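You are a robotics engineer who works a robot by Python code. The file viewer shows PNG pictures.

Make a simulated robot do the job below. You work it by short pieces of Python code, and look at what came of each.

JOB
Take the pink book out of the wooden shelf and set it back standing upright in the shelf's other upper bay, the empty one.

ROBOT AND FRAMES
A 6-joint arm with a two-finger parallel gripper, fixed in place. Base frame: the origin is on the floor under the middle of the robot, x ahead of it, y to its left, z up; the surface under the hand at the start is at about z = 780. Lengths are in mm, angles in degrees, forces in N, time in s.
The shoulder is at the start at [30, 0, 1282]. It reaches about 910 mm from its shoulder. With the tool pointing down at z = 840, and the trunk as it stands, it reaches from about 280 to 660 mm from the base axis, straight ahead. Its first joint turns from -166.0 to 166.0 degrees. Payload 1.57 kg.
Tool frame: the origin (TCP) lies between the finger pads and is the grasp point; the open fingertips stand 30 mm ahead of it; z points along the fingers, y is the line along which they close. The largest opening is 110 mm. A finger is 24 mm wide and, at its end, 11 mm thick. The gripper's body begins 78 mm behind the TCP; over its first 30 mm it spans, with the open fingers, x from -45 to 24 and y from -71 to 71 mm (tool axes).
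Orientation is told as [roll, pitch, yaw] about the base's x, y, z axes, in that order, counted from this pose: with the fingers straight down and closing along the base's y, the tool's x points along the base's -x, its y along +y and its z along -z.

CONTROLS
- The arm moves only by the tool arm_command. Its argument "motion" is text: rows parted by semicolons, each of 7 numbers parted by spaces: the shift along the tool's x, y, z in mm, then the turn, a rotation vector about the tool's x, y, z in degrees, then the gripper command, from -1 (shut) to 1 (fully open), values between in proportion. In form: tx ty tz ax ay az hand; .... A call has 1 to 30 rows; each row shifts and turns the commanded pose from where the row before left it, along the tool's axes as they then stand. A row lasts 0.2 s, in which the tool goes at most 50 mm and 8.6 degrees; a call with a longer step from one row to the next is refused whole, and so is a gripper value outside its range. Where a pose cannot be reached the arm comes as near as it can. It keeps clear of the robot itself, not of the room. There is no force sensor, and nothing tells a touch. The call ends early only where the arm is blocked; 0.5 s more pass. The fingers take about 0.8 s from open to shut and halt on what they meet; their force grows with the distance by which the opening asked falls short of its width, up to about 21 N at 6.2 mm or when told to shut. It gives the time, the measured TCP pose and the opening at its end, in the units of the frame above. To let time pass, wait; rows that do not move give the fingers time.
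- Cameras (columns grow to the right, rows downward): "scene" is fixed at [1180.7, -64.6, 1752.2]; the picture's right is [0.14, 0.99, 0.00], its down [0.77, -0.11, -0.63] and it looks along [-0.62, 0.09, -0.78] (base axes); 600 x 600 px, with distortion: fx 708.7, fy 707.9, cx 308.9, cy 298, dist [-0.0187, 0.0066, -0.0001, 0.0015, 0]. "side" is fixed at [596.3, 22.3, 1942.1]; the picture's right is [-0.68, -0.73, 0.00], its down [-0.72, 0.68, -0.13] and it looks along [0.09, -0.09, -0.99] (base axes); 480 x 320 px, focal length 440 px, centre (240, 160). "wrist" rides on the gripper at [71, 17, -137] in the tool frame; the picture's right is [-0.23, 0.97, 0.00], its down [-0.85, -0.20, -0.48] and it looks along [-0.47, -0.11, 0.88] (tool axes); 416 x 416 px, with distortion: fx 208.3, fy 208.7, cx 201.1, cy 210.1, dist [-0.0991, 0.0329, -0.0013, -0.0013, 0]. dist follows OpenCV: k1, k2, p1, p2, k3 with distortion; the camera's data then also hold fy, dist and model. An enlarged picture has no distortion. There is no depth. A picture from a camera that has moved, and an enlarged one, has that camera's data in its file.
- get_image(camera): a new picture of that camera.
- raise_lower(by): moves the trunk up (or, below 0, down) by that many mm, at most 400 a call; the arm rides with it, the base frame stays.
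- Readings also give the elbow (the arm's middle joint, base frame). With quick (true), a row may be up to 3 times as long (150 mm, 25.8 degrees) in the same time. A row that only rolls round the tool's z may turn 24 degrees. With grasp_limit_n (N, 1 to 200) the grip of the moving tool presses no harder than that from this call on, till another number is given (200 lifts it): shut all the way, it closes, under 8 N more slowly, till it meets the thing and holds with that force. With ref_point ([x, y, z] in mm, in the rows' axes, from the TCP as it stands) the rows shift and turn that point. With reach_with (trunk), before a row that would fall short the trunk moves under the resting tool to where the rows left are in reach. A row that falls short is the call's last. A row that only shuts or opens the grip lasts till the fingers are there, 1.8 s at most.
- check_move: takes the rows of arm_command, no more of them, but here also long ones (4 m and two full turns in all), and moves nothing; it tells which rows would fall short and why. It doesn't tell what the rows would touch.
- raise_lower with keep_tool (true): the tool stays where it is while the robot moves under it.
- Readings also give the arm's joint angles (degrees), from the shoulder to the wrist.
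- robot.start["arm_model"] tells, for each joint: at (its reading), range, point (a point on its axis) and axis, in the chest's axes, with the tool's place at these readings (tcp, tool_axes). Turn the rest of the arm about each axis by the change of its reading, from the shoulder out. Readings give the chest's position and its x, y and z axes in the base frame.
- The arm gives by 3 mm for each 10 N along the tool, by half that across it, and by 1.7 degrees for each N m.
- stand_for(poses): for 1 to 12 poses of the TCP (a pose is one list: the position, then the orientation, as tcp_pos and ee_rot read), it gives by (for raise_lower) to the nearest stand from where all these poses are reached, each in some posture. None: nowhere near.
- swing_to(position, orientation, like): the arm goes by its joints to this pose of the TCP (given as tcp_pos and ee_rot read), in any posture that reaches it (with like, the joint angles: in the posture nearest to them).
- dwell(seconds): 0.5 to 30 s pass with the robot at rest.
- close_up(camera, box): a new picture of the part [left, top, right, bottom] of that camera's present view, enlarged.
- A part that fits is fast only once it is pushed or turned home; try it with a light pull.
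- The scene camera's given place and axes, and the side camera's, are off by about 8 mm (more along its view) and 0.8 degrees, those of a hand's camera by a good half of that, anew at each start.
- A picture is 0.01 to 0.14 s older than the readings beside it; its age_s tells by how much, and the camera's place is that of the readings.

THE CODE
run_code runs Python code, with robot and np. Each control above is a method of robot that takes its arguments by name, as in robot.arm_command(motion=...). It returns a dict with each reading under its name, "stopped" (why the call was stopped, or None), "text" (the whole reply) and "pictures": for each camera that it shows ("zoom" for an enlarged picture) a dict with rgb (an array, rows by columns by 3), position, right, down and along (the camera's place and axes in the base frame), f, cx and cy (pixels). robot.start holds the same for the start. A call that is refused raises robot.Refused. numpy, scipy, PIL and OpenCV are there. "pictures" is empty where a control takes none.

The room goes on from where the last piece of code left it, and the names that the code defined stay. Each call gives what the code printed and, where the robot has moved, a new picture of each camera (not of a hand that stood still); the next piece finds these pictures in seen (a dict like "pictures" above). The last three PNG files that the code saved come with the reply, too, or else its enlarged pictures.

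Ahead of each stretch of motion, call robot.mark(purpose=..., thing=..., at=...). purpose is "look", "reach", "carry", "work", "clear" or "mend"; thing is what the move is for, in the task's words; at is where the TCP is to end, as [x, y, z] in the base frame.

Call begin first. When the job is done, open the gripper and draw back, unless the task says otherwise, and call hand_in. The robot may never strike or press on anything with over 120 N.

Request:
begin()

```text
The code runs in /workdir/runs/start0.
t: 0.0
tcp_pos: [476.2, 260.9, 1280.0]
ee_rot: [0.0, -0.1, -0.1]
width: 110.2
joint angles: [-30.3, 29.3, 0.0, 74.8, -26.8, 90.5, 3.5]
elbow: [202.2, 100.5, 1561.6]
trunk travel left (down, up): [-275.0, 315.0]
chest position: [-0.1, -0.5, 1281.9]
chest axes: [[1.0, -0.0002, 0.0], [0.0002, 1.0, 0.0], [0.0, 0.0, 1.0]]
at 0 s; pictures: scene, wrist, side
```

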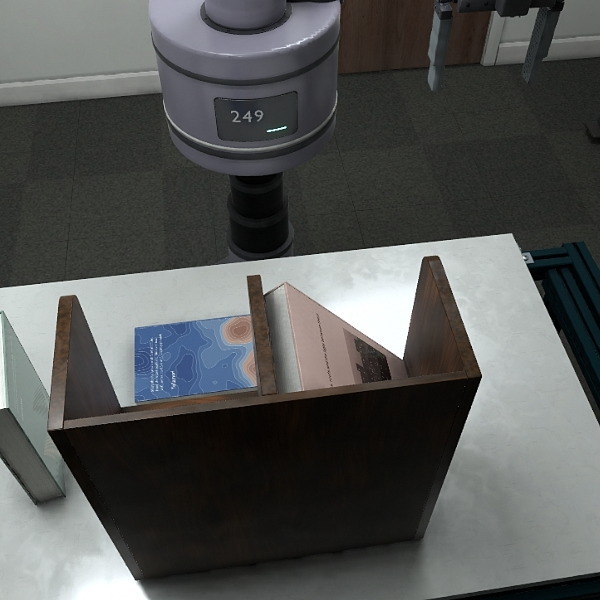

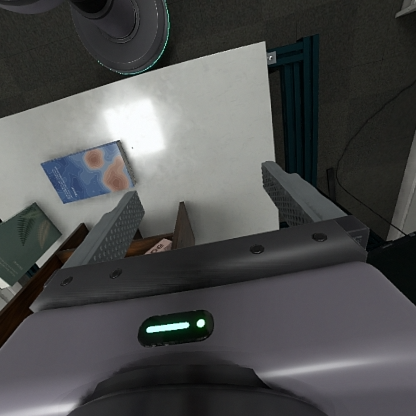

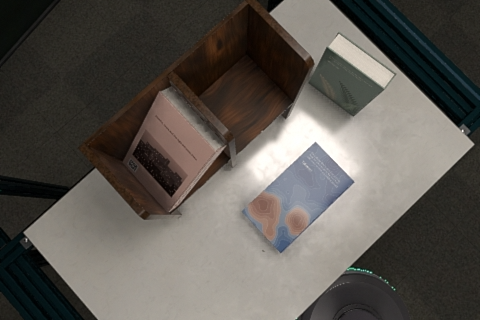

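```python
import json
print({k:(v if k not in('pictures',) else None) for k,v in robot.start.items()})
for k,p in robot.start['pictures'].items():
    print(k,{a:b for a,b in p.items() if a!='rgb'})
from PIL import Image
def save(p,name,scale=1):
    im=Image.fromarray(p['rgb'])
    if scale!=1: im=im.resize((int(im.width*scale),int(im.height*scale)),Image.LANCZOS)
    im.save(name)
z1=robot.close_up(camera='side',box=[60,0,330,230])
z2=robot.close_up(camera='scene',box=[220,230,500,430])
z3=robot.close_up(camera='scene',box=[20,240,300,460])
for z in (z1,z2,z3):
    p=z['pictures']['zoom']; print(p['rgb'].shape,{a:b for a,b in p.items() if a!='rgb'})
```

```text
{'stopped': None, 'text': 't: 0.0\ntcp_pos: [476.2, 260.9, 1280.0]\nee_rot: [0.0, -0.1, -0.1]\nwidth: 110.2\njoint angles: [-30.3, 29.3, 0.0, 74.8, -26.8, 90.5, 3.5]\nelbow: [202.2, 100.5, 1561.6]\ntrunk travel left (down, up): [-275.0, 315.0]\nchest position: [-0.1, -0.5, 1281.9]\nchest axes: [[1.0, -0.0002, 0.0], [0.0002, 1.0, 0.0], [0.0, 0.0, 1.0]]', 't': 0.0, 'tcp_pos': [476.2, 260.9, 1280.0], 'ee_rot': [0.0, -0.1, -0.1], 'width': 110.2, 'joint angles': [-30.3, 29.3, 0.0, 74.8, -26.8, 90.5, 3.5], 'elbow': [202.2, 100.5, 1561.6], 'trunk travel left (down, up)': [-275.0, 315.0], 'chest position': [-0.1, -0.5, 1281.9], 'chest axes': [[1.0, -0.0002, 0.0], [0.0002, 1.0, 0.0], [0.0, 0.0, 1.0]], 'pictures': None, 'arm_model': {'at': [-30.29, 29.33, 0.0, 74.77, -26.78, 90.5, 3.54], 'range': [[-164.0, 164.0], [-84.0, 118.0], [0.0, 0.0], [2.0, 147.0], [-164.0, 164.0], [-164.0, 164.0], [-172.0, 172.0]], 'point': [[30.0, 0.0, -161.9], [30.0, 0.0, 0.0], [73.5, 25.4, 89.8], [202.6, 100.9, 281.3], [295.2, 155.0, 292.0], [475.6, 260.3, 239.6], [475.6, 260.3, 169.6]], 'axis': [[0.0, 0.0, -1.0], [-0.5045, 0.8634, 0.0], [0.0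, 0.0, 0.0], [-0.5045, 0.8634, 0.0], [0.8374, 0.4893, -0.2436], [-0.0532, 0.8643, -0.5002], [0.0001, 0.0, -1.0]], 'slides': [False, False, False, False, False, False, False], 'tcp': [475.6, 260.3, -3.4], 'tool_axes': [[-1.0, 0.0003, -0.0001], [0.0003, 1.0, 0.0], [0.0001, 0.0, -1.0]]}}
scene {'position': array([1180.7,  -64.6, 1752.2]), 'right': array([0.1394, 0.9902, 0.    ]), 'down': array([ 0.7696, -0.1083, -0.6293]), 'along': array([-0.6232,  0.0877, -0.7771]), 'f': 708.7, 'cx': 308.9, 'cy': 298.0, 'fy': 707.9, 'dist': array([-0.0187,  0.0066, -0.0001,  0.0015,  0.    ]), 'model': 'radial', 'age_s': 0.093}
wrist {'position': array([ 404.3,  275.3, 1414.6]), 'right': array([2.279e-01, 9.737e-01, 4.000e-04]), 'down': array([ 0.8547, -0.2003,  0.4789]), 'along': array([ 0.4664, -0.1088, -0.8778]), 'f': 208.3, 'cx': 201.1, 'cy': 210.1, 'fy': 208.7, 'dist': array([-0.0991,  0.0329, -0.0013, -0.0013,  0.    ]), 'model': 'radial', 'age_s': 0.033}
side {'position': array([ 596.3,   22.3, 1942.1]), 'right': array([-0.683 , -0.7305,  0.    ]), 'down': array([-0.7246,  0.6775, -0.1259]), 'along': array([ 0.0919, -0.086 , -0.992 ]), 'f': 439.6, 'cx': 240.0, 'cy': 160.0, 'age_s': 0.108}
(320, 480, 3) {'position': array([ 596.3,   22.3, 1942.1]), 'right': array([-0.683 , -0.7305,  0.    ]), 'down': array([-0.7246,  0.6775, -0.1259]), 'along': array([ 0.0919, -0.086 , -0.992 ]), 'f': 611.6, 'cx': 302.6, 'cy': 222.6, 'age_s': 0.108}
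(600, 600, 3) {'position': array([1180.7,  -64.6, 1752.2]), 'right': array([0.1394, 0.9902, 0.    ]), 'down': array([ 0.7696, -0.1083, -0.6293]), 'along': array([-0.6232,  0.0877, -0.7771]), 'f': 1517.1, 'cx': 190.5, 'cy': 231.2, 'age_s': 0.093}
(600, 600, 3) {'position': array([1180.7,  -64.6, 1752.2]), 'right': array([0.1394, 0.9902, 0.    ]), 'down': array([ 0.7696, -0.1083, -0.6293]), 'along': array([-0.6232,  0.0877, -0.7771]), 'f': 1509.4, 'cx': 618.8, 'cy': 188.4, 'age_s': 0.093}
at 0 s; pictures: 002_zoom.png, 003_zoom.png, 004_zoom.png
```

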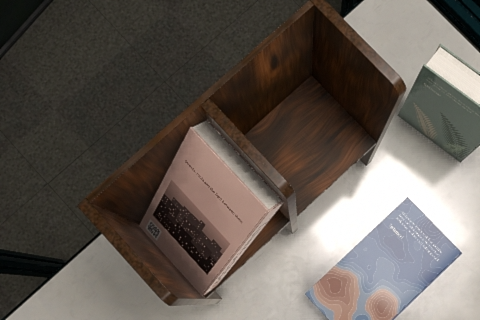

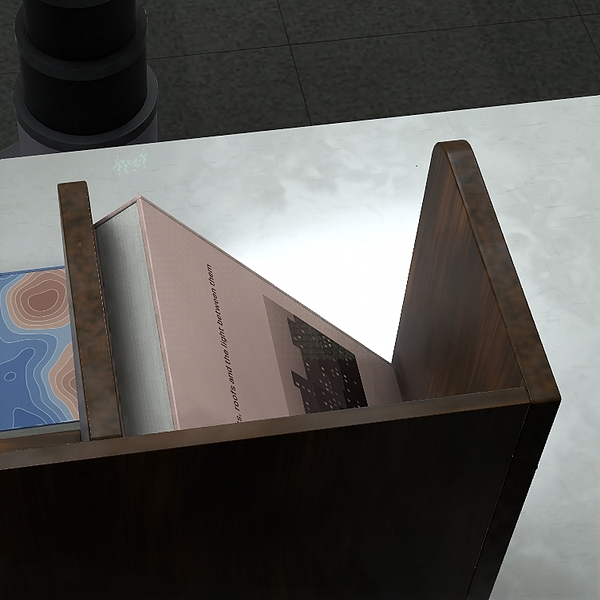

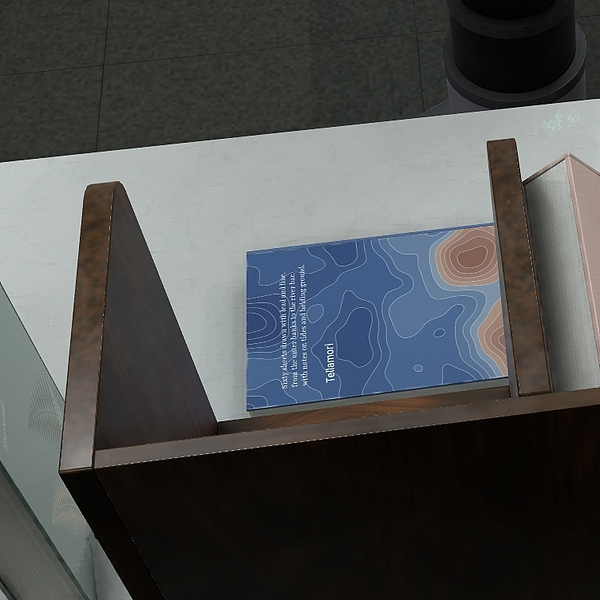

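```python
Z={}
def zoom(name,cam,box,scale=1,write=True):
    z=robot.close_up(camera=cam,box=box)['pictures']['zoom']; Z[name]=z
    if write: save(z,name+'.png',scale)
    print(name,z['rgb'].shape,z['f'],z['cx'],z['cy'])
    return z
zoom('s1','side',[70,110,220,230],2)
zoom('s2','side',[130,60,280,180],2)
zoom('s3','side',[200,0,350,140],2)
```

```text
s1 (320, 480, 3) 1172.3 493.3 133.3
s2 (320, 480, 3) 1172.3 333.3 266.7
s3 (320, 480, 3) 1004.8 160.0 365.7
at 0 s; pictures: s1.png, s2.png, s3.png
```

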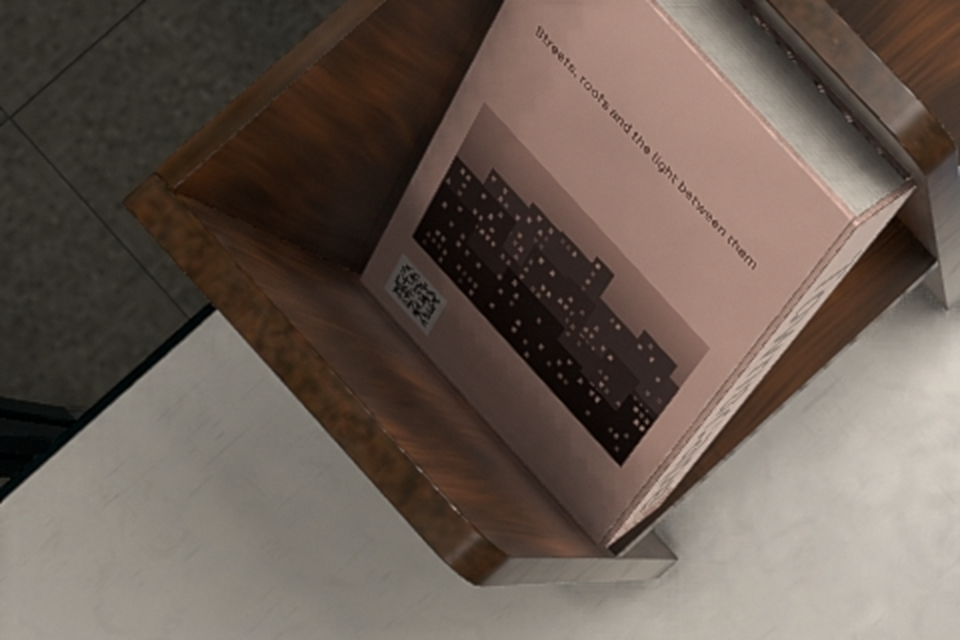

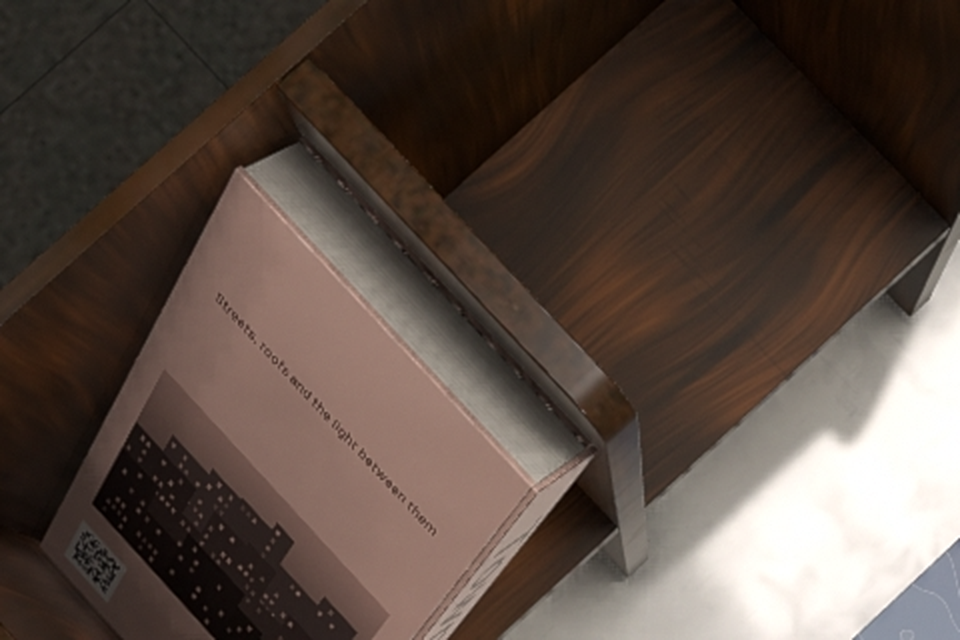

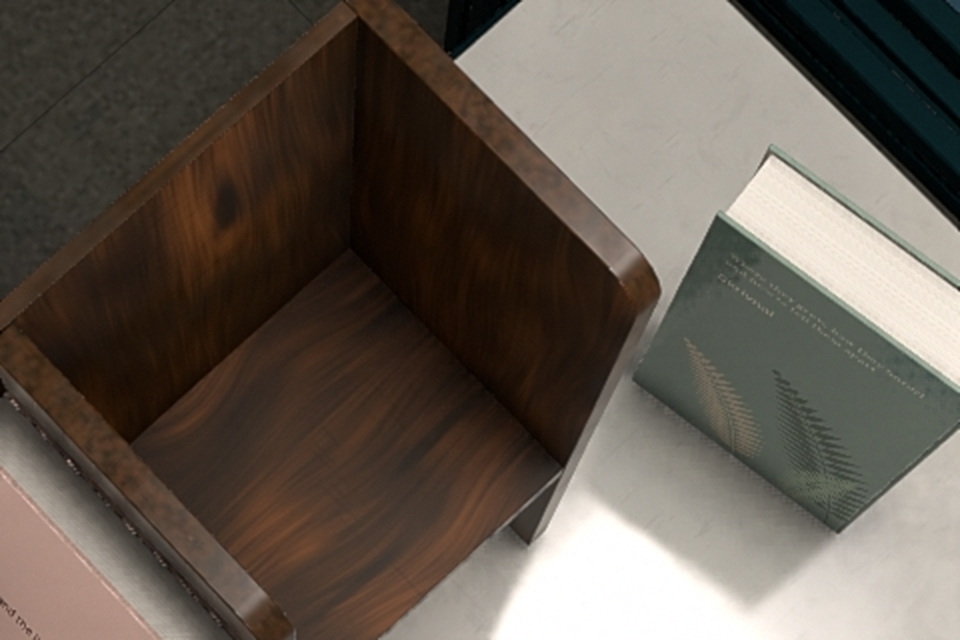

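```python
import cv2
Z['z2']=z2['pictures']['zoom']; Z['z3']=z3['pictures']['zoom']; Z['z1']=z1['pictures']['zoom']
for k in ('scene','side','wrist'): Z[k+'0']=robot.start['pictures'][k]
def ray(p,u,v,s=1):
    if isinstance(p,str): p=Z[p]
    if s!=1: u=(u+0.5)/s-0.5; v=(v+0.5)/s-0.5
    fy=p.get('fy',p['f'])
    if p.get('dist') is not None:
        K=np.array([[p['f'],0,p['cx']],[0,fy,p['cy']],[0,0,1]])
        x,y=cv2.undistortPointsIter(np.array([[[u,v]]],float),K,np.array(p['dist']),None,None,(3,50,1e-9))[0,0]
    else: x=(u-p['cx'])/p['f']; y=(v-p['cy'])/fy
    d=np.array(p['along'])+x*np.array(p['right'])+y*np.array(p['down'])
    return np.array(p['position'],float),d/np.linalg.norm(d)
def proj(p,X,s=1):
    if isinstance(p,str): p=Z[p]
    X=np.atleast_2d(X).astype(float)-p['position']
    c=np.stack([X@p['right'],X@p['down'],X@p['along']],1)
    fy=p.get('fy',p['f'])
    K=np.array([[p['f'],0,p['cx']],[0,fy,p['cy']],[0,0,1]])
    d=np.array(p['dist']) if p.get('dist') is not None else np.zeros(5)
    uv=cv2.projectPoints(c,np.zeros(3),np.zeros(3),K,d)[0][:,0]
    return (uv+0.5)*s-0.5
def tri(*rs):
    A=np.zeros((3,3));b=np.zeros(3)
    for o,d in rs:
        M=np.eye(3)-np.outer(d,d);A+=M;b+=M@o
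    X=np.linalg.solve(A,b)
    return X.round(1),[round(float(np.linalg.norm(np.cross(X-o,d))),1) for o,d in rs]
def onz(r,z):
    o,d=r; return (o+d*(z-o[2])/d[2]).round(1)
print('book top front +y',tri(ray('z2',139,197),ray('s2',533,490,2)))
print('book top front -y',tri(ray('z2',93,226),ray('s2',592,448,2)))
print('shelf back outer +y',tri(ray('z2',561,400),ray('s1',124,203,2)))
print('div back +y',tri(ray('z2',122,436),ray('s2',280,82,2)))
print('div back -y',tri(ray('z2',90,440),ray('s2',308,57,2)))
print('inner back -y',tri(ray('z3',95,452),ray('s3',358,17,2)))
print('table corner',tri(ray('scene0',513,233),ray('side0',68,320)))
for n,u,v in [('s1',677,560),('s2',628,576),('s3',530,544)]:
    print(n,onz(ray(n,u,v,2),780))
zoom('w1','wrist',[20,110,230,290],2)
zoom('c1','scene',[400,0,600,110],1.5)
zoom('c2','scene',[0,280,130,520],1.5)
```

```text
book top front +y (array([ 705.9,  -22. , 1190.7]), [1.1, 1.1])
book top front -y (array([ 705.7,  -46.1, 1172.3]), [0.2, 0.2])
shelf back outer +y (array([ 862.1,  139.8, 1215.9]), [3.3, 3.3])
div back +y (array([ 854.3,  -48.3, 1217.3]), [1.3, 1.3])
div back -y (array([ 854.4,  -60.9, 1217.1]), [0.8, 0.8])
inner back -y (array([ 854.6, -235. , 1215.3]), [3.9, 3.9])
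table corner (array([ 658.6,  289.9, 1192.8]), [50.4, 50.4])
s1 [702.1 132.1 780. ]
s2 [701.8 -49.8 780. ]
s3 [ 701.2 -245.   780. ]
w1 (416, 416, 3) 388.2 360.7 227.4
c1 (600, 600, 3) 2116.7 -272.3 933.6
c2 (600, 600, 3) 1758.6 775.7 44.9
at 0 s; pictures: w1.png, c1.png, c2.png
```

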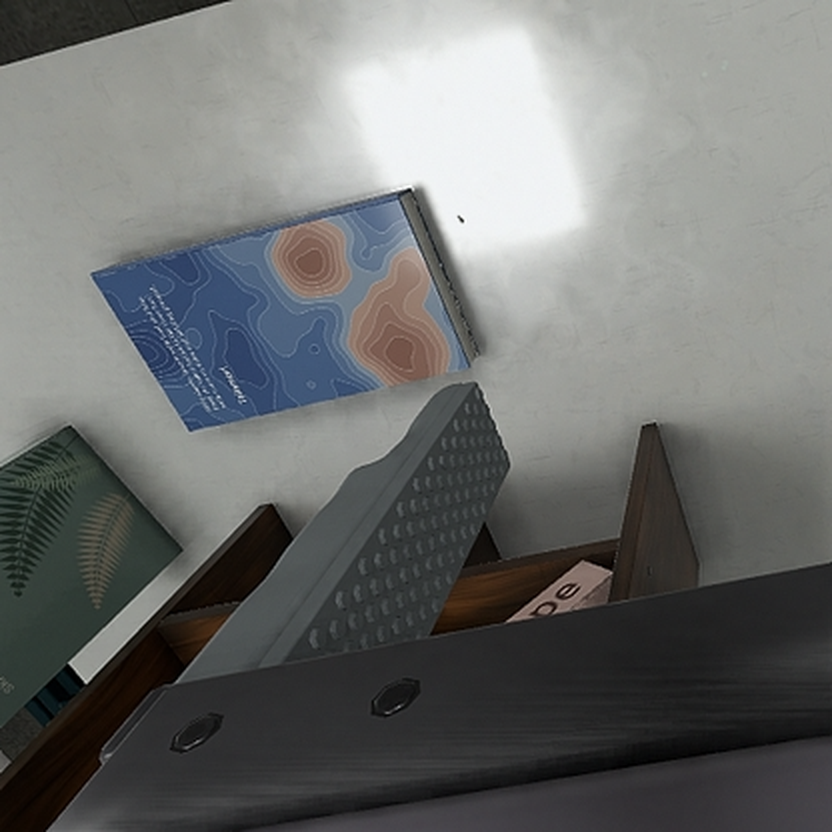

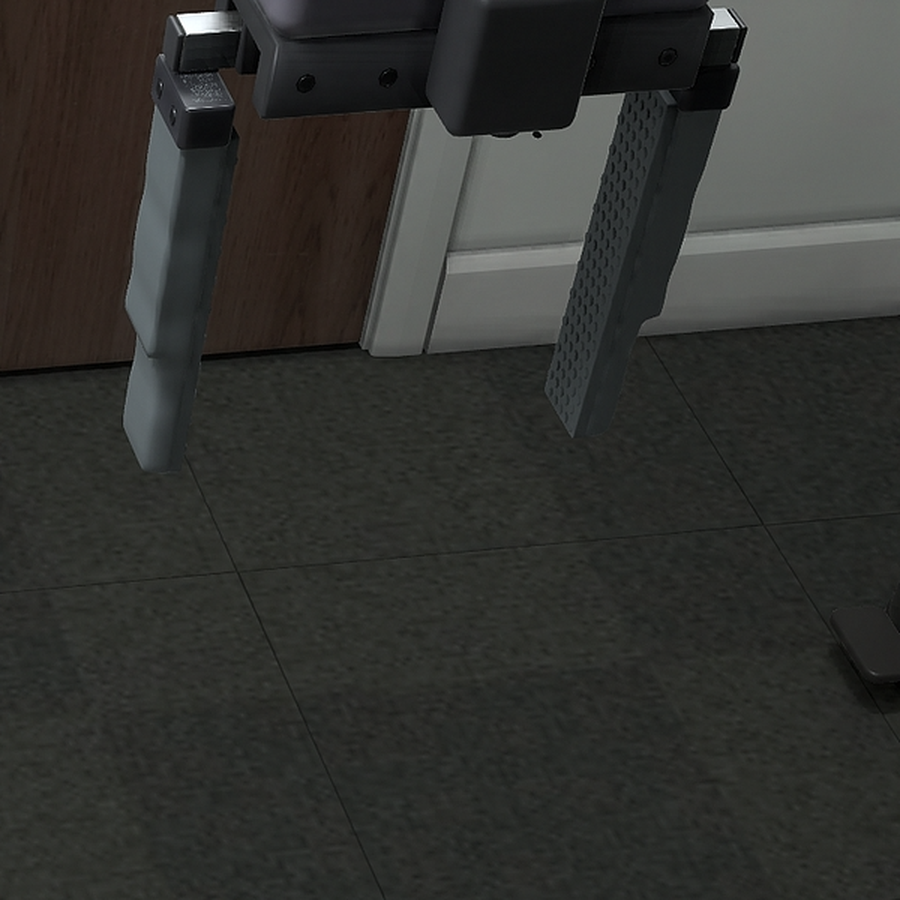

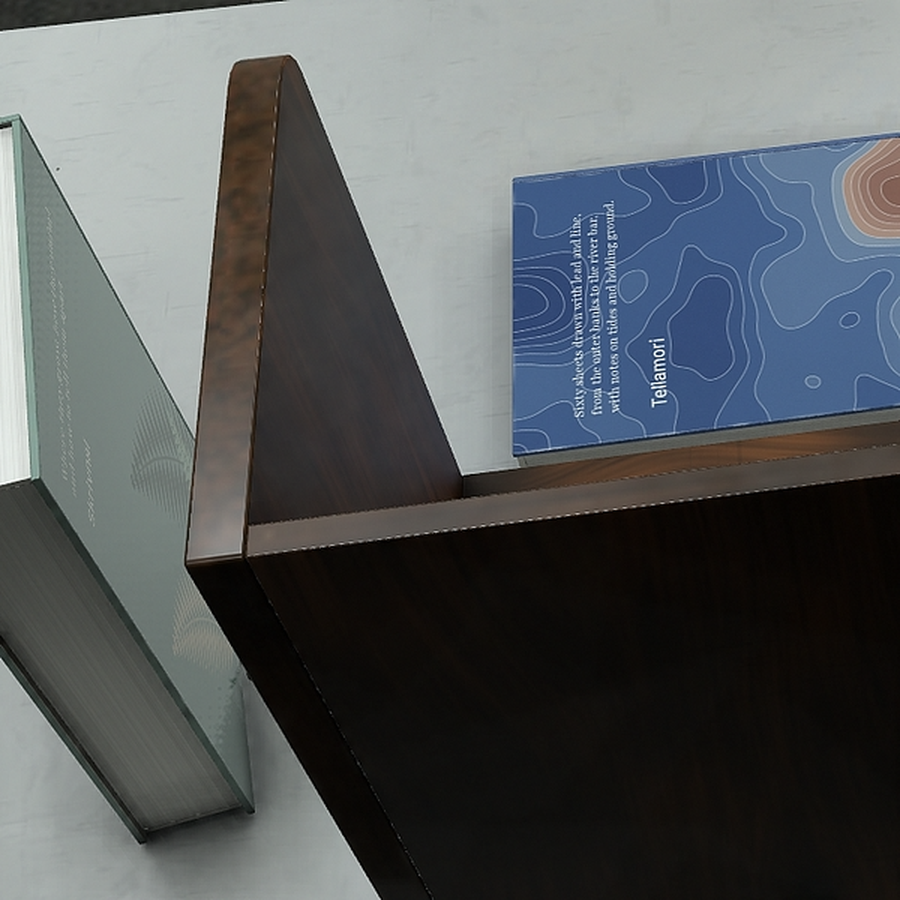

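```python
zoom('s4','side',[230,130,370,260],2)
zoom('c3','scene',[230,260,350,380],1.5)
zoom('c4','scene',[380,240,540,400],1.5)
```

```text
s4 (320, 480, 3) 1082.1 92.3 73.8
c3 (600, 600, 3) 3536.6 394.5 190.0
c4 (600, 600, 3) 2651.1 -265.6 217.3
at 0 s; pictures: s4.png, c3.png, c4.png
```

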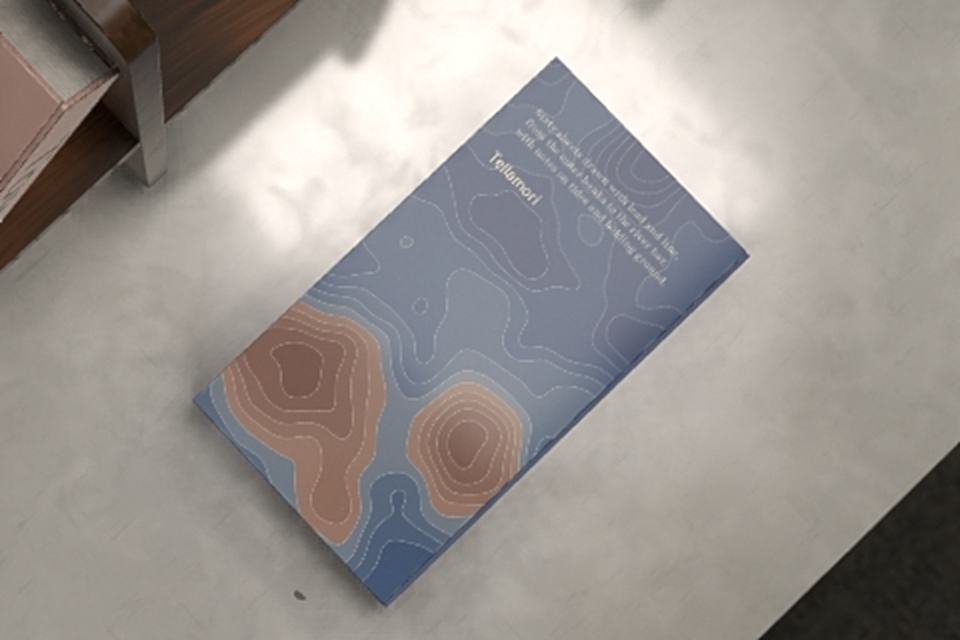

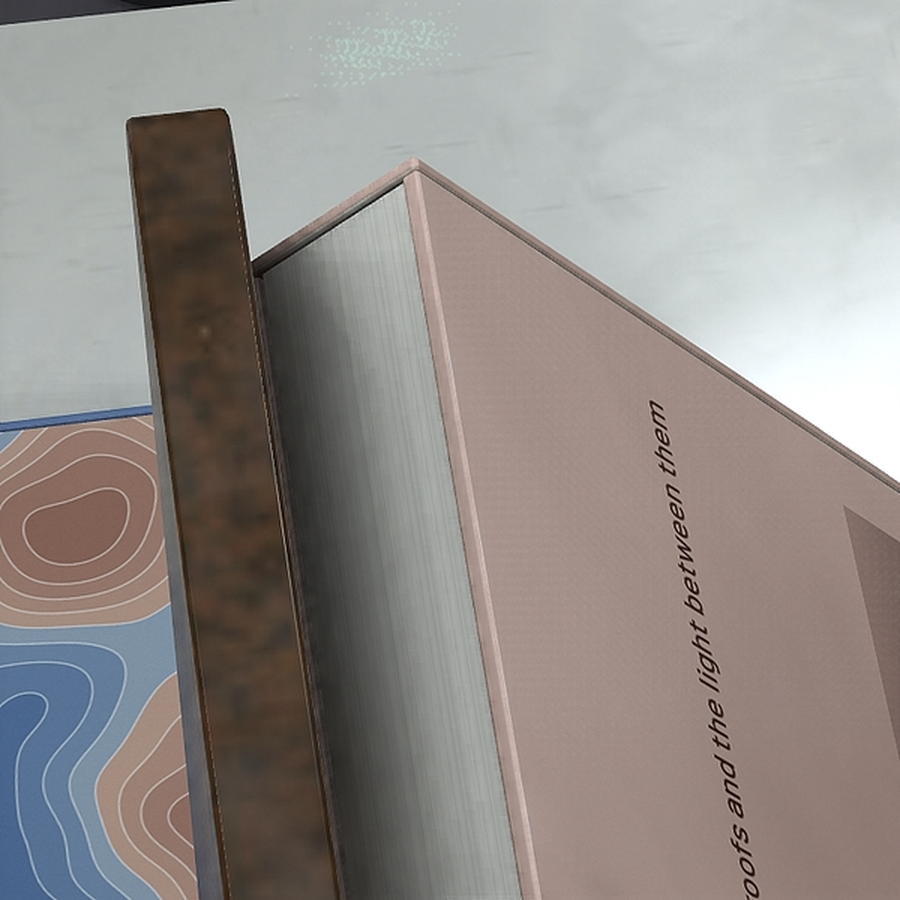

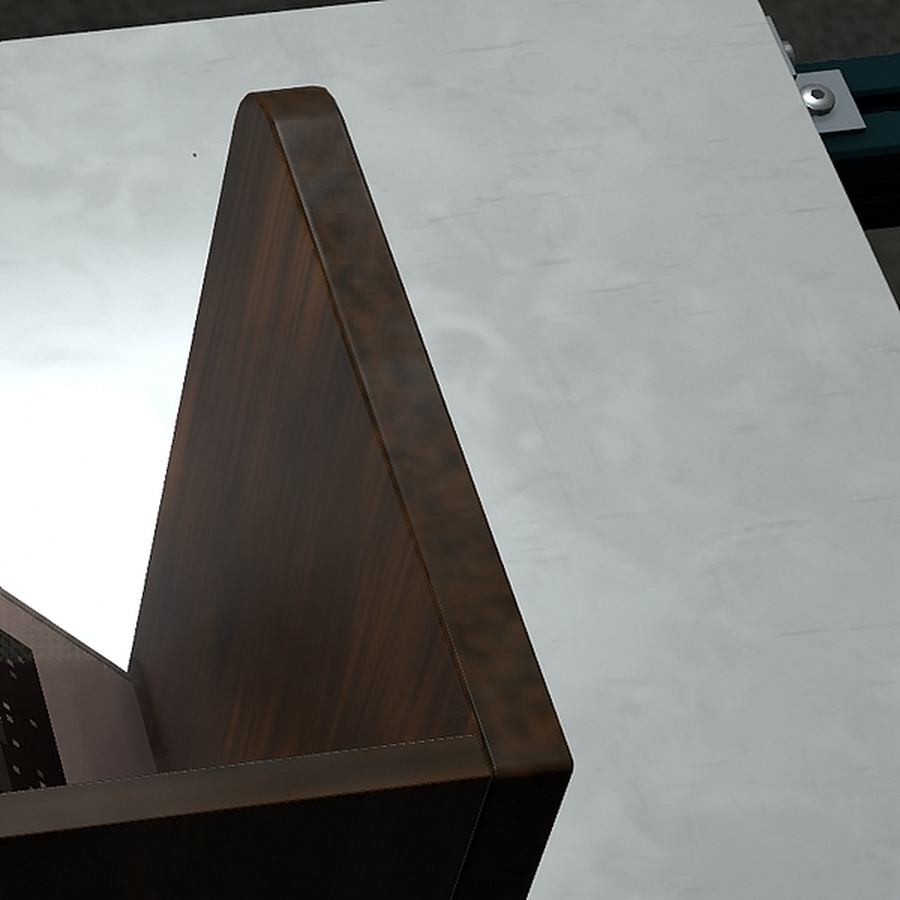

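```python
zoom('s5','side',[130,160,220,220],2)
zoom('c5','scene',[110,400,450,600],1.5)
zoom('w2','wrist',[150,20,330,240],2)
```

```text
s5 (320, 480, 3) 2344.5 586.7 0.0
c5 (600, 600, 3) 1244.9 351.6 50.7
w2 (416, 416, 3) 367.8 132.6 360.9
at 0 s; pictures: s5.png, c5.png, w2.png
```

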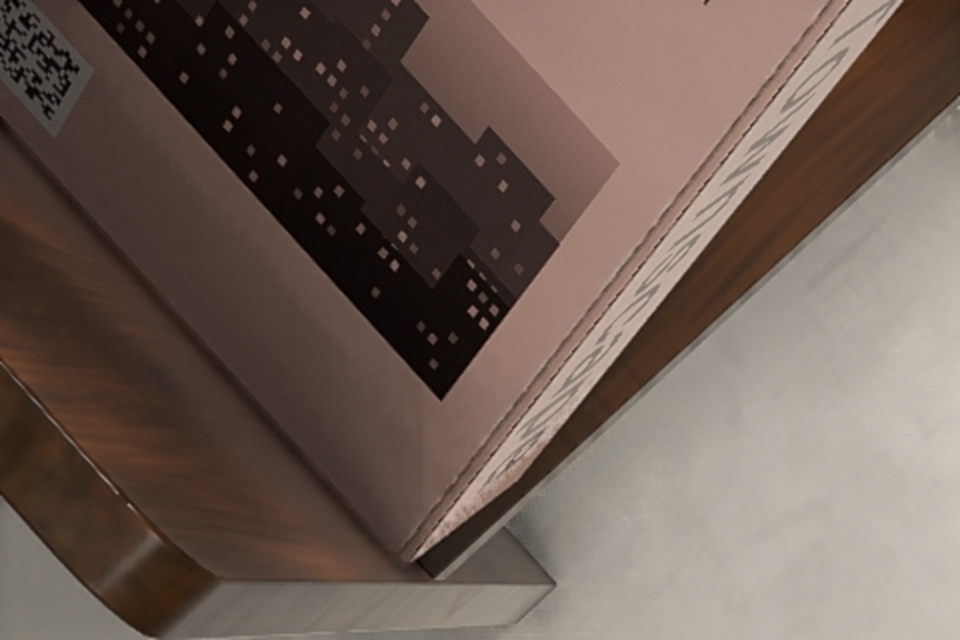

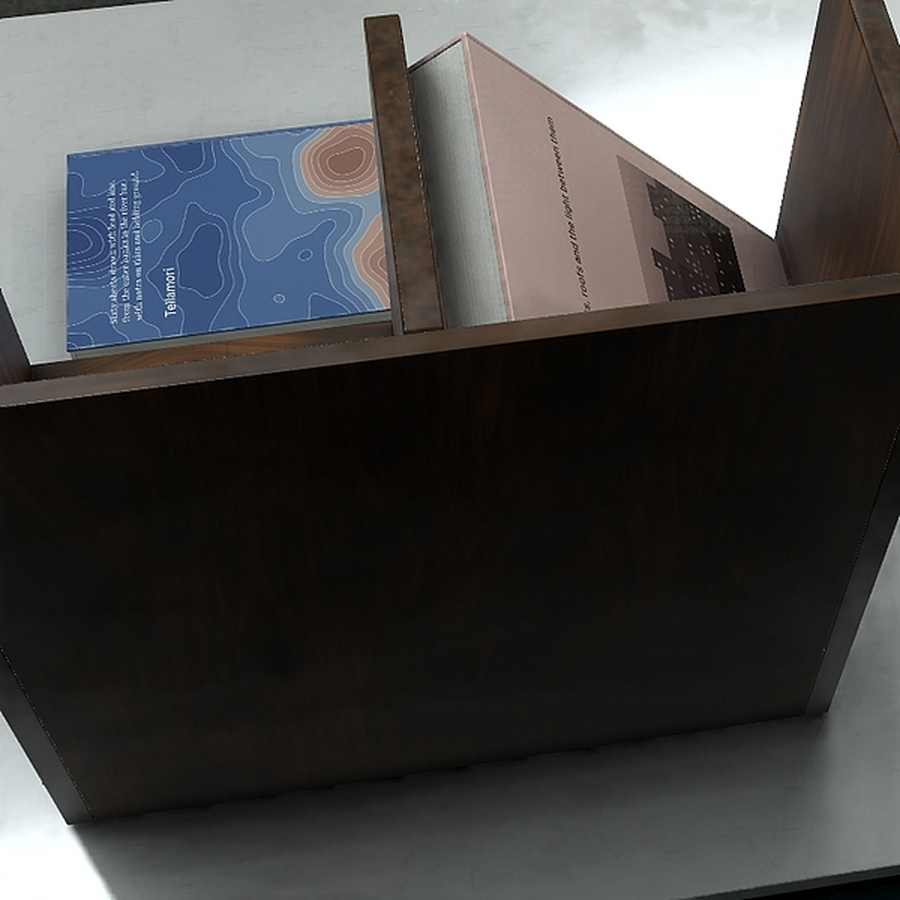

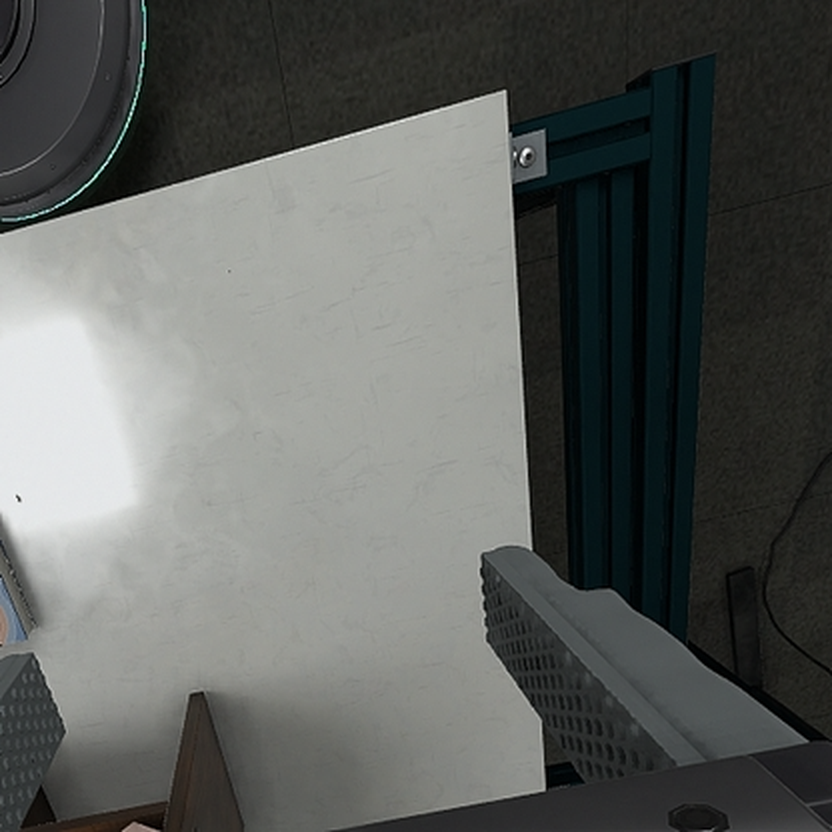

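```python
from scipy.spatial.transform import Rotation as Rot
from scipy.optimize import least_squares
R0=np.diag([-1.,1,-1])
def Rtool(e): return Rot.from_euler('xyz',e,degrees=True).as_matrix()@R0
POSE={}
st=(np.array(robot.start['tcp_pos']),Rtool(robot.start['ee_rot']))
CAM={}
for k in Z:
    CAM[k]='side' if k[0]=='s' and not k.startswith('scene') or k=='z1' else ('wrist' if k[0]=='w' else 'scene')
    POSE[k]=st
print(CAM)
P0=dict(xf=701,y0=-55,yaw=0,D=162,tb=10,ts=14,td=14,Wb=174,ztop=1216,zfl=990,ztab=780,
        bx=705,by=0,bz=0,broll=37,byaw=0,H=235,T=30,W=148)
P0['by']=125;P0['bz']=1008
for c in('scene','side','wrist'):
    for i in range(6): P0[f'{c}{i}']=0
FREE={'A':[620,-190,800],'B':[480,-190,800],'C':[480,0,800],'Dd':[620,0,800],'sp1':[500,40,780],'sp2':[400,200,780],'tc':[300,400,780],'bolt':[330,420,770],'g1':[700,-330,780],'g2':[540,-330,780]}
for k,v in FREE.items():
    for i in range(3): P0[f'{k}_{i}']=v[i]
def shelf(P,a,b,z):
    Yin=P['td']/2+P['Wb']; Yout=Yin+P['ts']
    env=dict(P,Yin=Yin,Yout=Yout)
    a,b,z=[eval(t,{},env) if isinstance(t,str) else t for t in (a,b,z)]
    c,s=np.cos(np.radians(P['yaw'])),np.sin(np.radians(P['yaw']))
    return np.array([P['xf']+c*a-s*b,P['y0']+s*a+c*b,z])
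def bookR(P): return Rot.from_euler('xyz',[P['broll'],0,P['byaw']],degrees=True).as_matrix()
def book(P,a,b,c): # a depth 0..1, b 0 (+y face)..1 (-y face), c 0 bottom..1 top
    return np.array([P['bx'],P['by'],P['bz']])+bookR(P)@np.array([a*P['W'],-b*P['T'],c*P['H']])
def point(P,d,img):
    if d[0]=='S': return shelf(P,*d[1:])
    if d[0]=='B': return book(P,*d[1:])
    if d[0]=='F': return np.array([P[f'{d[1]}_{i}'] for i in range(3)])
    if d[0]=='T': return POSE[img][0]+POSE[img][1]@np.array(d[1:],float)
def corr(P,img):
    p=dict(Z[img]); c=CAM[img]
    A=np.stack([p['right'],p['down'],p['along']],1)
    t=np.array([P[f'{c}{i}'] for i in range(3)]); r=np.radians([P[f'{c}{i}'] for i in range(3,6)])
    A2=A@Rot.from_rotvec(r).as_matrix()
    p['position']=np.array(p['position'])+A@t; p['right'],p['down'],p['along']=A2.T
    return p
SC={'c1':1.5,'c2':1.5,'c3':1.5,'c4':1.5,'c5':1.5,'s1':2,'s2':2,'s3':2,'s4':2,'s5':2,'w1':2,'w2':2,'scene0':1}
OBS=[
('c4',573,766,('S','D','Yout','ztop')),('c4',493,777,('S','D','Yin','ztop')),('c4',478,735,('S','D-tb','Yin','ztop')),
('c2',186,564,('S','D','-Yout','ztop')),('c2',245,557,('S','D','-Yin','ztop')),('c2',249,524,('S','D-tb','-Yin','ztop')),('c2',463,476,('S',0,'-Yin','zfl')),
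('c5',68,824,('S','D','-Yout','ztab')),('c5',828,712,('S','D','Yout','ztab')),('c5',443,328,('S','D-tb','td/2','ztop')),('c5',403,333,('S','D-tb','-td/2','ztop')),
('s1',124,203,('S','D','Yout','ztop')),('s1',158,173,('S','D','Yin','ztop')),('s1',173,190,('S','D-tb','Yin','ztop')),
('s5',556,584,('S',0,'Yin','ztab')),('s5',520,623,('S',0,'Yout','ztab')),('s5',436,577,('S',0,'Yin','zfl')),
('s2',280,82,('S','D-tb','td/2','ztop')),('s2',308,57,('S','D-tb','-td/2','ztop')),('s2',628,576,('S',0,'td/2','ztab')),('s2',648,560,('S',0,'-td/2','ztab')),('s2',615,527,('S',0,'td/2','zfl')),
('s3',358,17,('S','D-tb','-Yin','ztop')),('s3',351,248,('S','D-tb','-Yin','zfl')),('s3',562,465,('S',0,'-Yin','zfl')),('s3',530,544,('S',0,'-Yin','ztab')),
('w1',643,425,('S',0,'Yin','ztab')),('w1',657,423,('S',0,'Yout','ztab')),('w1',273,504,('S',0,'-Yin','ztab')),('w1',262,505,('S',0,'-Yout','ztab')),('w1',160,620,('S',0,'-Yin','zfl')),('w1',618,540,('S',0,'Yin','zfl')),
('c3',415,157,('B',0,0,1)),('s2',533,490,('B',0,0,1)),('c3',250,263,('B',0,1,1)),('s2',594,448,('B',0,1,1)),('s2',238,168,('B',1,0,1)),
('s5',408,562,('B',0,0,0)),('c4',131,678,('B',0,0,0)),('w1',612,572,('B',0,0,0)),('w1',583,560,('B',0,1,0)),('s1',360,277,('B',1,0,0)),
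('s4',556,57,('F','A')),('c2',513,456,('F','A')),('w1',190,432,('F','A')),
('s4',749,256,('F','B')),('c2',513,178,('F','B')),('w1',91,273,('F','B')),
('s4',386,607,('F','C')),('w1',399,191,('F','C')),('s4',192,401,('F','Dd')),('w1',470,366,('F','Dd')),
('s4',299,595,('F','sp1')),('w1',461,218,('F','sp1')),('c4',194,155,('F','sp2')),('w2',229,271,('F','sp2')),
('scene0',513,233,('F','tc')),('w2',507,90,('F','tc')),('c4',818,95,('F','bolt')),('w2',527,156,('F','bolt')),
('s3',634,379,('F','g1')),('w1',183,551,('F','g1')),('c2',254,812,('F','g1')),('s3',838,533,('F','g2')),('w1',72,426,('F','g2')),
('c1',545,390,('T',12,55,30)),('c1',575,437,('T',-12,55,30)),('c1',180,471,('T',-12,-55,30)),
('w1',478,383,('T',12,-55,30)),('w1',510,465,('T',-12,-55,30)),('w2',482,555,('T',12,55,30)),('w2',487,640,('T',-12,55,30)),
]
def fit(P0,OBS,extra=None,verbose=True):
    keys=list(P0)
    def res(x,show=False):
        P=dict(zip(keys,x)); r=[]; cs={}
        for img,u,v,d in OBS:
            if img not in cs: cs[img]=corr(P,img)
            X=point(P,d,img); e=proj(cs[img],X,SC[img])[0]-[u,v]
            sg=2.0
            if d[0]=='T': sg=1.0*Z[img]['f']*SC[img]/np.linalg.norm(X-Z[img]['position'])+1
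            r+=list(e/sg)
            if show and np.abs(e/sg).max()>1.5: print('  ',img,u,v,d,e.round(1))
        for c,(st_,sr) in dict(scene=(5,.5),side=(5,.5),wrist=(3,.3)).items():
            r+=[P[f'{c}{i}']/(st_*(1.5 if i==2 else 1)) for i in range(3)]+[P[f'{c}{i}']/sr for i in range(3,6)]
        r+=[(P['ztab']-780)/3]+[(P[k+'_2']-P['ztab'])/0.5 for k in('sp1','sp2','tc','g1','g2')]
        r+=[(P[k+'_2']-P['A_2'])/0.5 for k in('B','C','Dd')]
        r+=[(book(P,0,1,0)[2]-P['zfl'])/0.7]
        if extra: r+=extra(P)
        return np.array(r)
    s=least_squares(res,[P0[k] for k in keys],loss='soft_l1')
    P=dict(zip(keys,s.x)); sd=np.sqrt(np.diag(np.linalg.pinv(s.jac.T@s.jac)))
    if verbose:
        res(s.x,True); print('cost',s.cost)
        print('; '.join(f'{k} {P[k]:.1f}±{e:.1f}' for k,e in zip(keys,sd)))
    return P
P=fit(P0,OBS)
for a in(0,1):
  for b in(0,1):
    for c in(0,1): print(a,b,c,book(P,a,b,c).round(1))
```

```text
{'s1': 'side', 's2': 'side', 's3': 'side', 'z2': 'scene', 'z3': 'scene', 'z1': 'side', 'scene0': 'scene', 'side0': 'side', 'wrist0': 'wrist', 'w1': 'wrist', 'c1': 'scene', 'c2': 'scene', 's4': 'side', 'c3': 'scene', 'c4': 'scene', 's5': 'side', 'c5': 'scene', 'w2': 'wrist'}
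   s5 520 623 ('S', 0, 'Yout', 'ztab') [-5.7 -1.1]
   s2 280 82 ('S', 'D-tb', 'td/2', 'ztop') [-3.6  2.8]
   s2 615 527 ('S', 0, 'td/2', 'zfl') [3.1 1.1]
   s3 530 544 ('S', 0, '-Yin', 'ztab') [-3.   2.2]
   w1 160 620 ('S', 0, '-Yin', 'zfl') [-6.3 10.2]
   w1 399 191 ('F', 'C') [-0.4  3. ]
cost 50.31072655957071
xf 700.8±2.6; y0 -48.5±2.3; yaw -0.1±0.2; D 162.0±1.2; tb 8.5±0.4; ts 13.8±0.3; td 13.2±0.8; Wb 178.5±1.2; ztop 1201.7±1.6; zfl 962.9±2.4; ztab 781.4±3.0; bx 703.8±2.3; by 135.5±1.5; bz 994.5±2.1; broll 38.9±0.2; byaw -0.3±0.3; H 239.4±1.8; T 32.0±0.5; W 146.9±1.2; scene0 0.0±3.0; scene1 1.8±2.7; scene2 -16.4±5.9; scene3 -0.3±0.1; scene4 0.6±0.1; scene5 0.2±0.2; side0 -0.3±2.1; side1 10.5±3.3; side2 9.3±4.4; side3 0.2±0.1; side4 -0.2±0.1; side5 -0.0±0.2; wrist0 3.4±0.9; wrist1 3.3±1.1; wrist2 -2.7±1.6; wrist3 -0.2±0.2; wrist4 0.1±0.2; wrist5 -0.1±0.2; A_0 602.6±2.8; A_1 -243.8±3.5; A_2 811.6±3.2; B_0 459.0±2.6; B_1 -243.9±3.6; B_2 811.6±3.2; C_0 458.1±2.2; C_1 17.9±2.2; C_2 811.5±3.2; Dd_0 601.4±2.4; Dd_1 18.4±2.2; Dd_2 811.6±3.2; sp1_0 490.1±2.2; sp1_1 46.1±2.0; sp1_2 781.4±3.0; sp2_0 370.5±2.1; sp2_1 259.6±1.5; sp2_2 781.4±3.0; tc_0 312.5±2.7; tc_1 467.7±2.3; tc_2 781.4±3.0; bolt_0 349.0±2.9; bolt_1 488.4±2.2; bolt_2 751.1±4.0; g1_0 729.9±3.6; g1_1 -348.7±4.1; g1_2 781.5±3.0; g2_0 582.5±3.2; g2_1 -371.7±4.2; g2_2 781.4±3.0
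0 0 0 [703.8 135.5 994.5]
0 0 1 [ 703.2  -15.  1180.7]
0 1 0 [703.7 110.6 974.4]
0 1 1 [ 703.   -39.9 1160.6]
1 0 0 [850.7 134.8 994.5]
1 0 1 [ 850.   -15.6 1180.7]
1 1 0 [850.6 109.9 974.4]
1 1 1 [ 849.9  -40.5 1160.6]
at 0 s; pictures: none, as the robot has not moved
```

```python
def edges_shelf(P):
    E=[]
    for b in('Yin','Yout','-Yin','-Yout','td/2','-td/2'):
        E+=[(shelf(P,0,b,'ztab'),shelf(P,0,b,'ztop')),(shelf(P,0,b,'ztop'),shelf(P,'D',b,'ztop'))]
    E+=[(shelf(P,0,'Yin','zfl'),shelf(P,0,'-Yin','zfl')),(shelf(P,'D-tb','Yin','zfl'),shelf(P,'D-tb','-Yin','zfl')),(shelf(P,'D-tb','Yin','ztop'),shelf(P,'D-tb','-Yin','ztop'))]
    for b in('Yin','-Yin','td/2','-td/2'): E+=[(shelf(P,0,b,'zfl'),shelf(P,'D-tb',b,'zfl'))]
    return E
def edges_box(f):
    E=[]
    for i in(0,1):
        for j in(0,1): E+=[(f(0,i,j),f(1,i,j)),(f(i,0,j),f(i,1,j)),(f(i,j,0),f(i,j,1))]
    return E
def overlay(P,img,name,s=2,Es=None,gam=0.7):
    p=corr(P,img); im=cv2.resize(Z[img]['rgb'],None,fx=s,fy=s,interpolation=cv2.INTER_CUBIC)
    im=(255*(im/255.)**gam).astype(np.uint8)
    if Es is None: Es=[(edges_shelf(P),(0,255,0)),(edges_box(lambda a,b,c:book(P,a,b,c)),(255,0,0))]
    for E,col in Es:
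        for a,b in E:
            X=np.linspace(a,b,25); ok=(X-p['position'])@p['along']>15
            if ok.sum()<2: continue
            uv=proj(p,X[ok],s); uv=uv[np.abs(uv).max(1)<4000]
            if len(uv)>1: cv2.polylines(im,[(uv*16).astype(np.int32)],False,col,1,cv2.LINE_AA,4)
    Image.fromarray(im).save(name)
zoom('w3','wrist',[125,195,200,270],2,False); CAM['w3']='wrist';POSE['w3']=st;SC['w3']=2
zoom('w4','wrist',[30,205,105,280],2,False); CAM['w4']='wrist';POSE['w4']=st;SC['w4']=2
overlay(P,'s5','o1.png');overlay(P,'w3','o2.png');overlay(P,'w4','o3.png')
```

```text
w3 (416, 416, 3) 1131.8 421.8 83.3
w4 (416, 416, 3) 1030.9 900.3 36.1
at 0 s; pictures: o1.png, o2.png, o3.png
```

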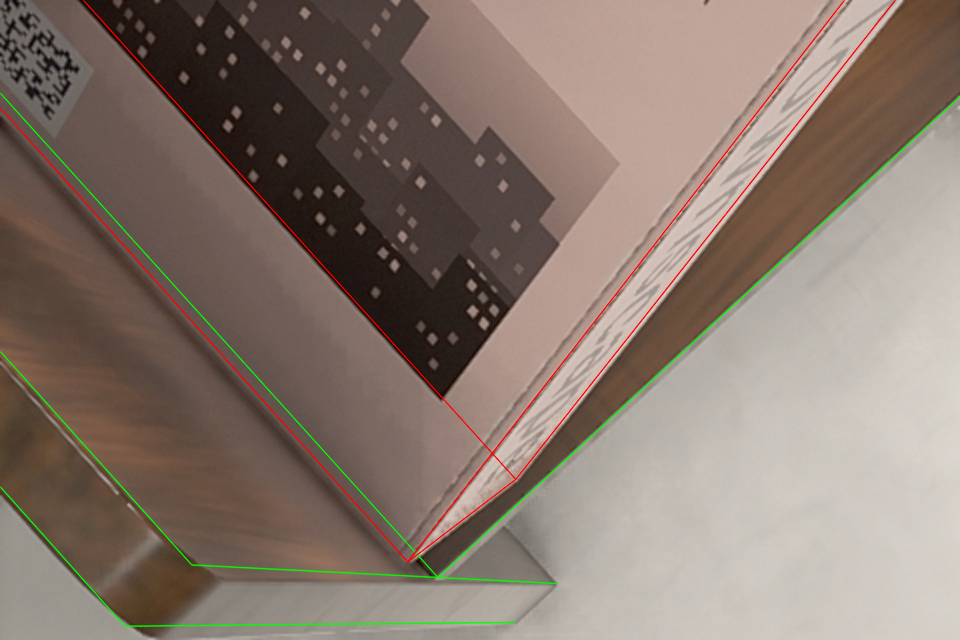

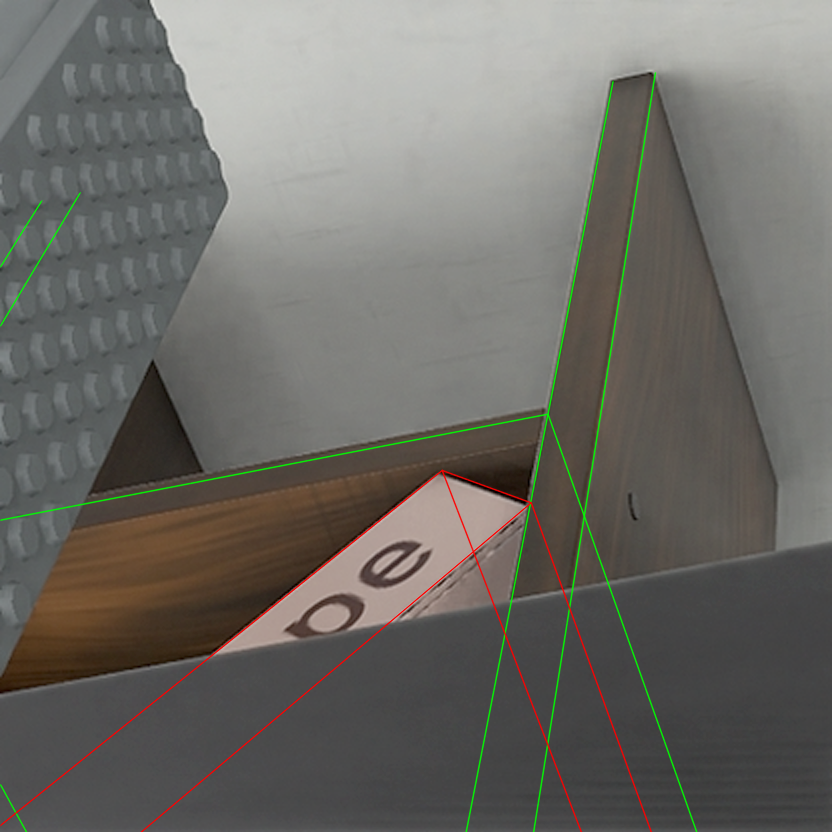

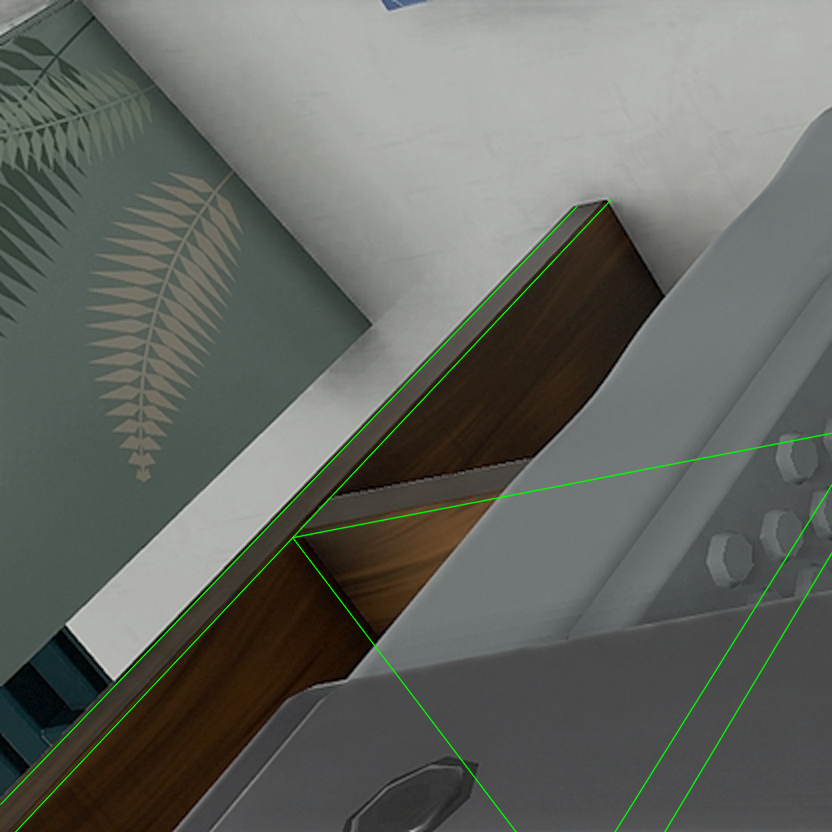

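```python
O2=[]
for o in OBS:
    img,u,v,d=o
    if img=='w1' and d[0]=='S' and d[3]=='zfl': continue
    if d[0]=='S' and d[3]=='zfl' and d[2] in('-Yin',): d=('S',d[1],d[2],'zfB')
    if d[0]=='S' and d[1]==0 and d[3] in('zfl','zfB'): d=('S','af',d[2],d[3])
    O2.append((img,u,v,d))
O2+=[('w3',540,443,('S','af','Yin','zfl')),('w3',546,408,('S','af','Yin','zfl-tf')),('w3',613,81,('S',0,'Yin','ztab')),('w3',654,73,('S',0,'Yout','ztab')),
 ('w3',442,472,('B',0,1,0)),('w3',529,505,('B',0,0,0)),('w4',299,535,('S','af','-Yin','zfB')),('w4',335,497,('S','af','-Yin','zfB-tf')),('w4',609,200,('S',0,'-Yin','ztab')),('w4',577,206,('S',0,'-Yout','ztab')),('w4',372,324,('F','g1'))]
P1=dict(P,zfB=963,zfl=975,af=0,tf=14)
P=fit(P1,O2)
for a in(0,1):
  for b in(0,1):
    for c in(0,1): print(a,b,c,book(P,a,b,c).round(1))
def edges_shelf(P):
    E=[]
    for b in('Yin','Yout','-Yin','-Yout','td/2','-td/2'):
        E+=[(shelf(P,0,b,'ztab'),shelf(P,0,b,'ztop')),(shelf(P,0,b,'ztop'),shelf(P,'D',b,'ztop'))]
    E+=[(shelf(P,'D-tb','Yin','ztop'),shelf(P,'D-tb','-Yin','ztop'))]
    for b1,b2,z in(('Yin','td/2','zfl'),('-Yin','-td/2','zfB')):
        q=[shelf(P,'af',b1,z),shelf(P,'af',b2,z),shelf(P,'D-tb',b2,z),shelf(P,'D-tb',b1,z)]
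        E+=[(q[i],q[(i+1)%4]) for i in range(4)]
    return E
overlay(P,'s2','o1.png');overlay(P,'s3','o2.png');overlay(P,'scene0','o3.png',1.6)
```

```text
s5 520 623 ('S', 0, 'Yout', 'ztab') [-3.1 -0.8]
   s5 436 577 ('S', 'af', 'Yin', 'zfl') [-5.1 -0.4]
   s2 280 82 ('S', 'D-tb', 'td/2', 'ztop') [-3.6  2.8]
   s2 533 490 ('B', 0, 0, 1) [4.  0.4]
   c1 180 471 ('T', -12, -55, 30) [8.5 0.2]
cost 29.7394665497715
xf 700.1±2.4; y0 -49.5±2.2; yaw -0.0±0.2; D 164.1±1.3; tb 8.5±0.4; ts 13.8±0.3; td 13.5±0.7; Wb 178.5±1.1; ztop 1202.0±1.3; zfl 974.3±1.9; ztab 781.1±2.7; bx 704.2±2.0; by 134.8±1.4; bz 994.2±1.7; broll 38.9±0.2; byaw -0.0±0.3; H 240.1±1.7; T 31.8±0.4; W 147.2±1.2; scene0 -0.6±2.9; scene1 3.3±2.5; scene2 -18.1±5.5; scene3 -0.2±0.1; scene4 0.6±0.1; scene5 0.2±0.2; side0 -2.5±2.0; side1 6.4±3.0; side2 8.1±4.1; side3 0.0±0.1; side4 -0.1±0.1; side5 -0.0±0.2; wrist0 3.9±0.8; wrist1 3.6±1.0; wrist2 -2.6±1.4; wrist3 -0.1±0.2; wrist4 0.1±0.1; wrist5 -0.1±0.2; A_0 602.3±2.6; A_1 -245.2±3.3; A_2 810.2±2.9; B_0 458.2±2.4; B_1 -245.4±3.4; B_2 810.2±2.9; C_0 457.2±2.0; C_1 17.1±2.1; C_2 810.1±2.9; Dd_0 601.0±2.2; Dd_1 17.7±2.1; Dd_2 810.2±2.9; sp1_0 489.3±2.0; sp1_1 45.5±1.9; sp1_2 781.1±2.8; sp2_0 370.1±1.8; sp2_1 259.2±1.4; sp2_2 781.1±2.8; tc_0 312.0±2.4; tc_1 467.7±2.1; tc_2 781.1±2.8; bolt_0 348.5±2.5; bolt_1 488.3±2.1; bolt_2 750.8±3.8; g1_0 730.1±3.3; g1_1 -349.9±3.8; g1_2 781.1±2.8; g2_0 581.9±3.0; g2_1 -373.0±4.0; g2_2 781.1±2.8; zfB 959.9±2.0; af 1.0±0.6; tf 15.7±0.9
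0 0 0 [704.2 134.8 994.2]
0 0 1 [ 704.1  -16.  1181. ]
0 1 0 [704.2 110.1 974.2]
0 1 1 [ 704.1  -40.7 1161. ]
1 0 0 [851.4 134.8 994.2]
1 0 1 [ 851.4  -16.  1181. ]
1 1 0 [851.4 110.  974.2]
1 1 1 [ 851.3  -40.8 1161. ]
at 0 s; pictures: o1.png, o2.png, o3.png
```

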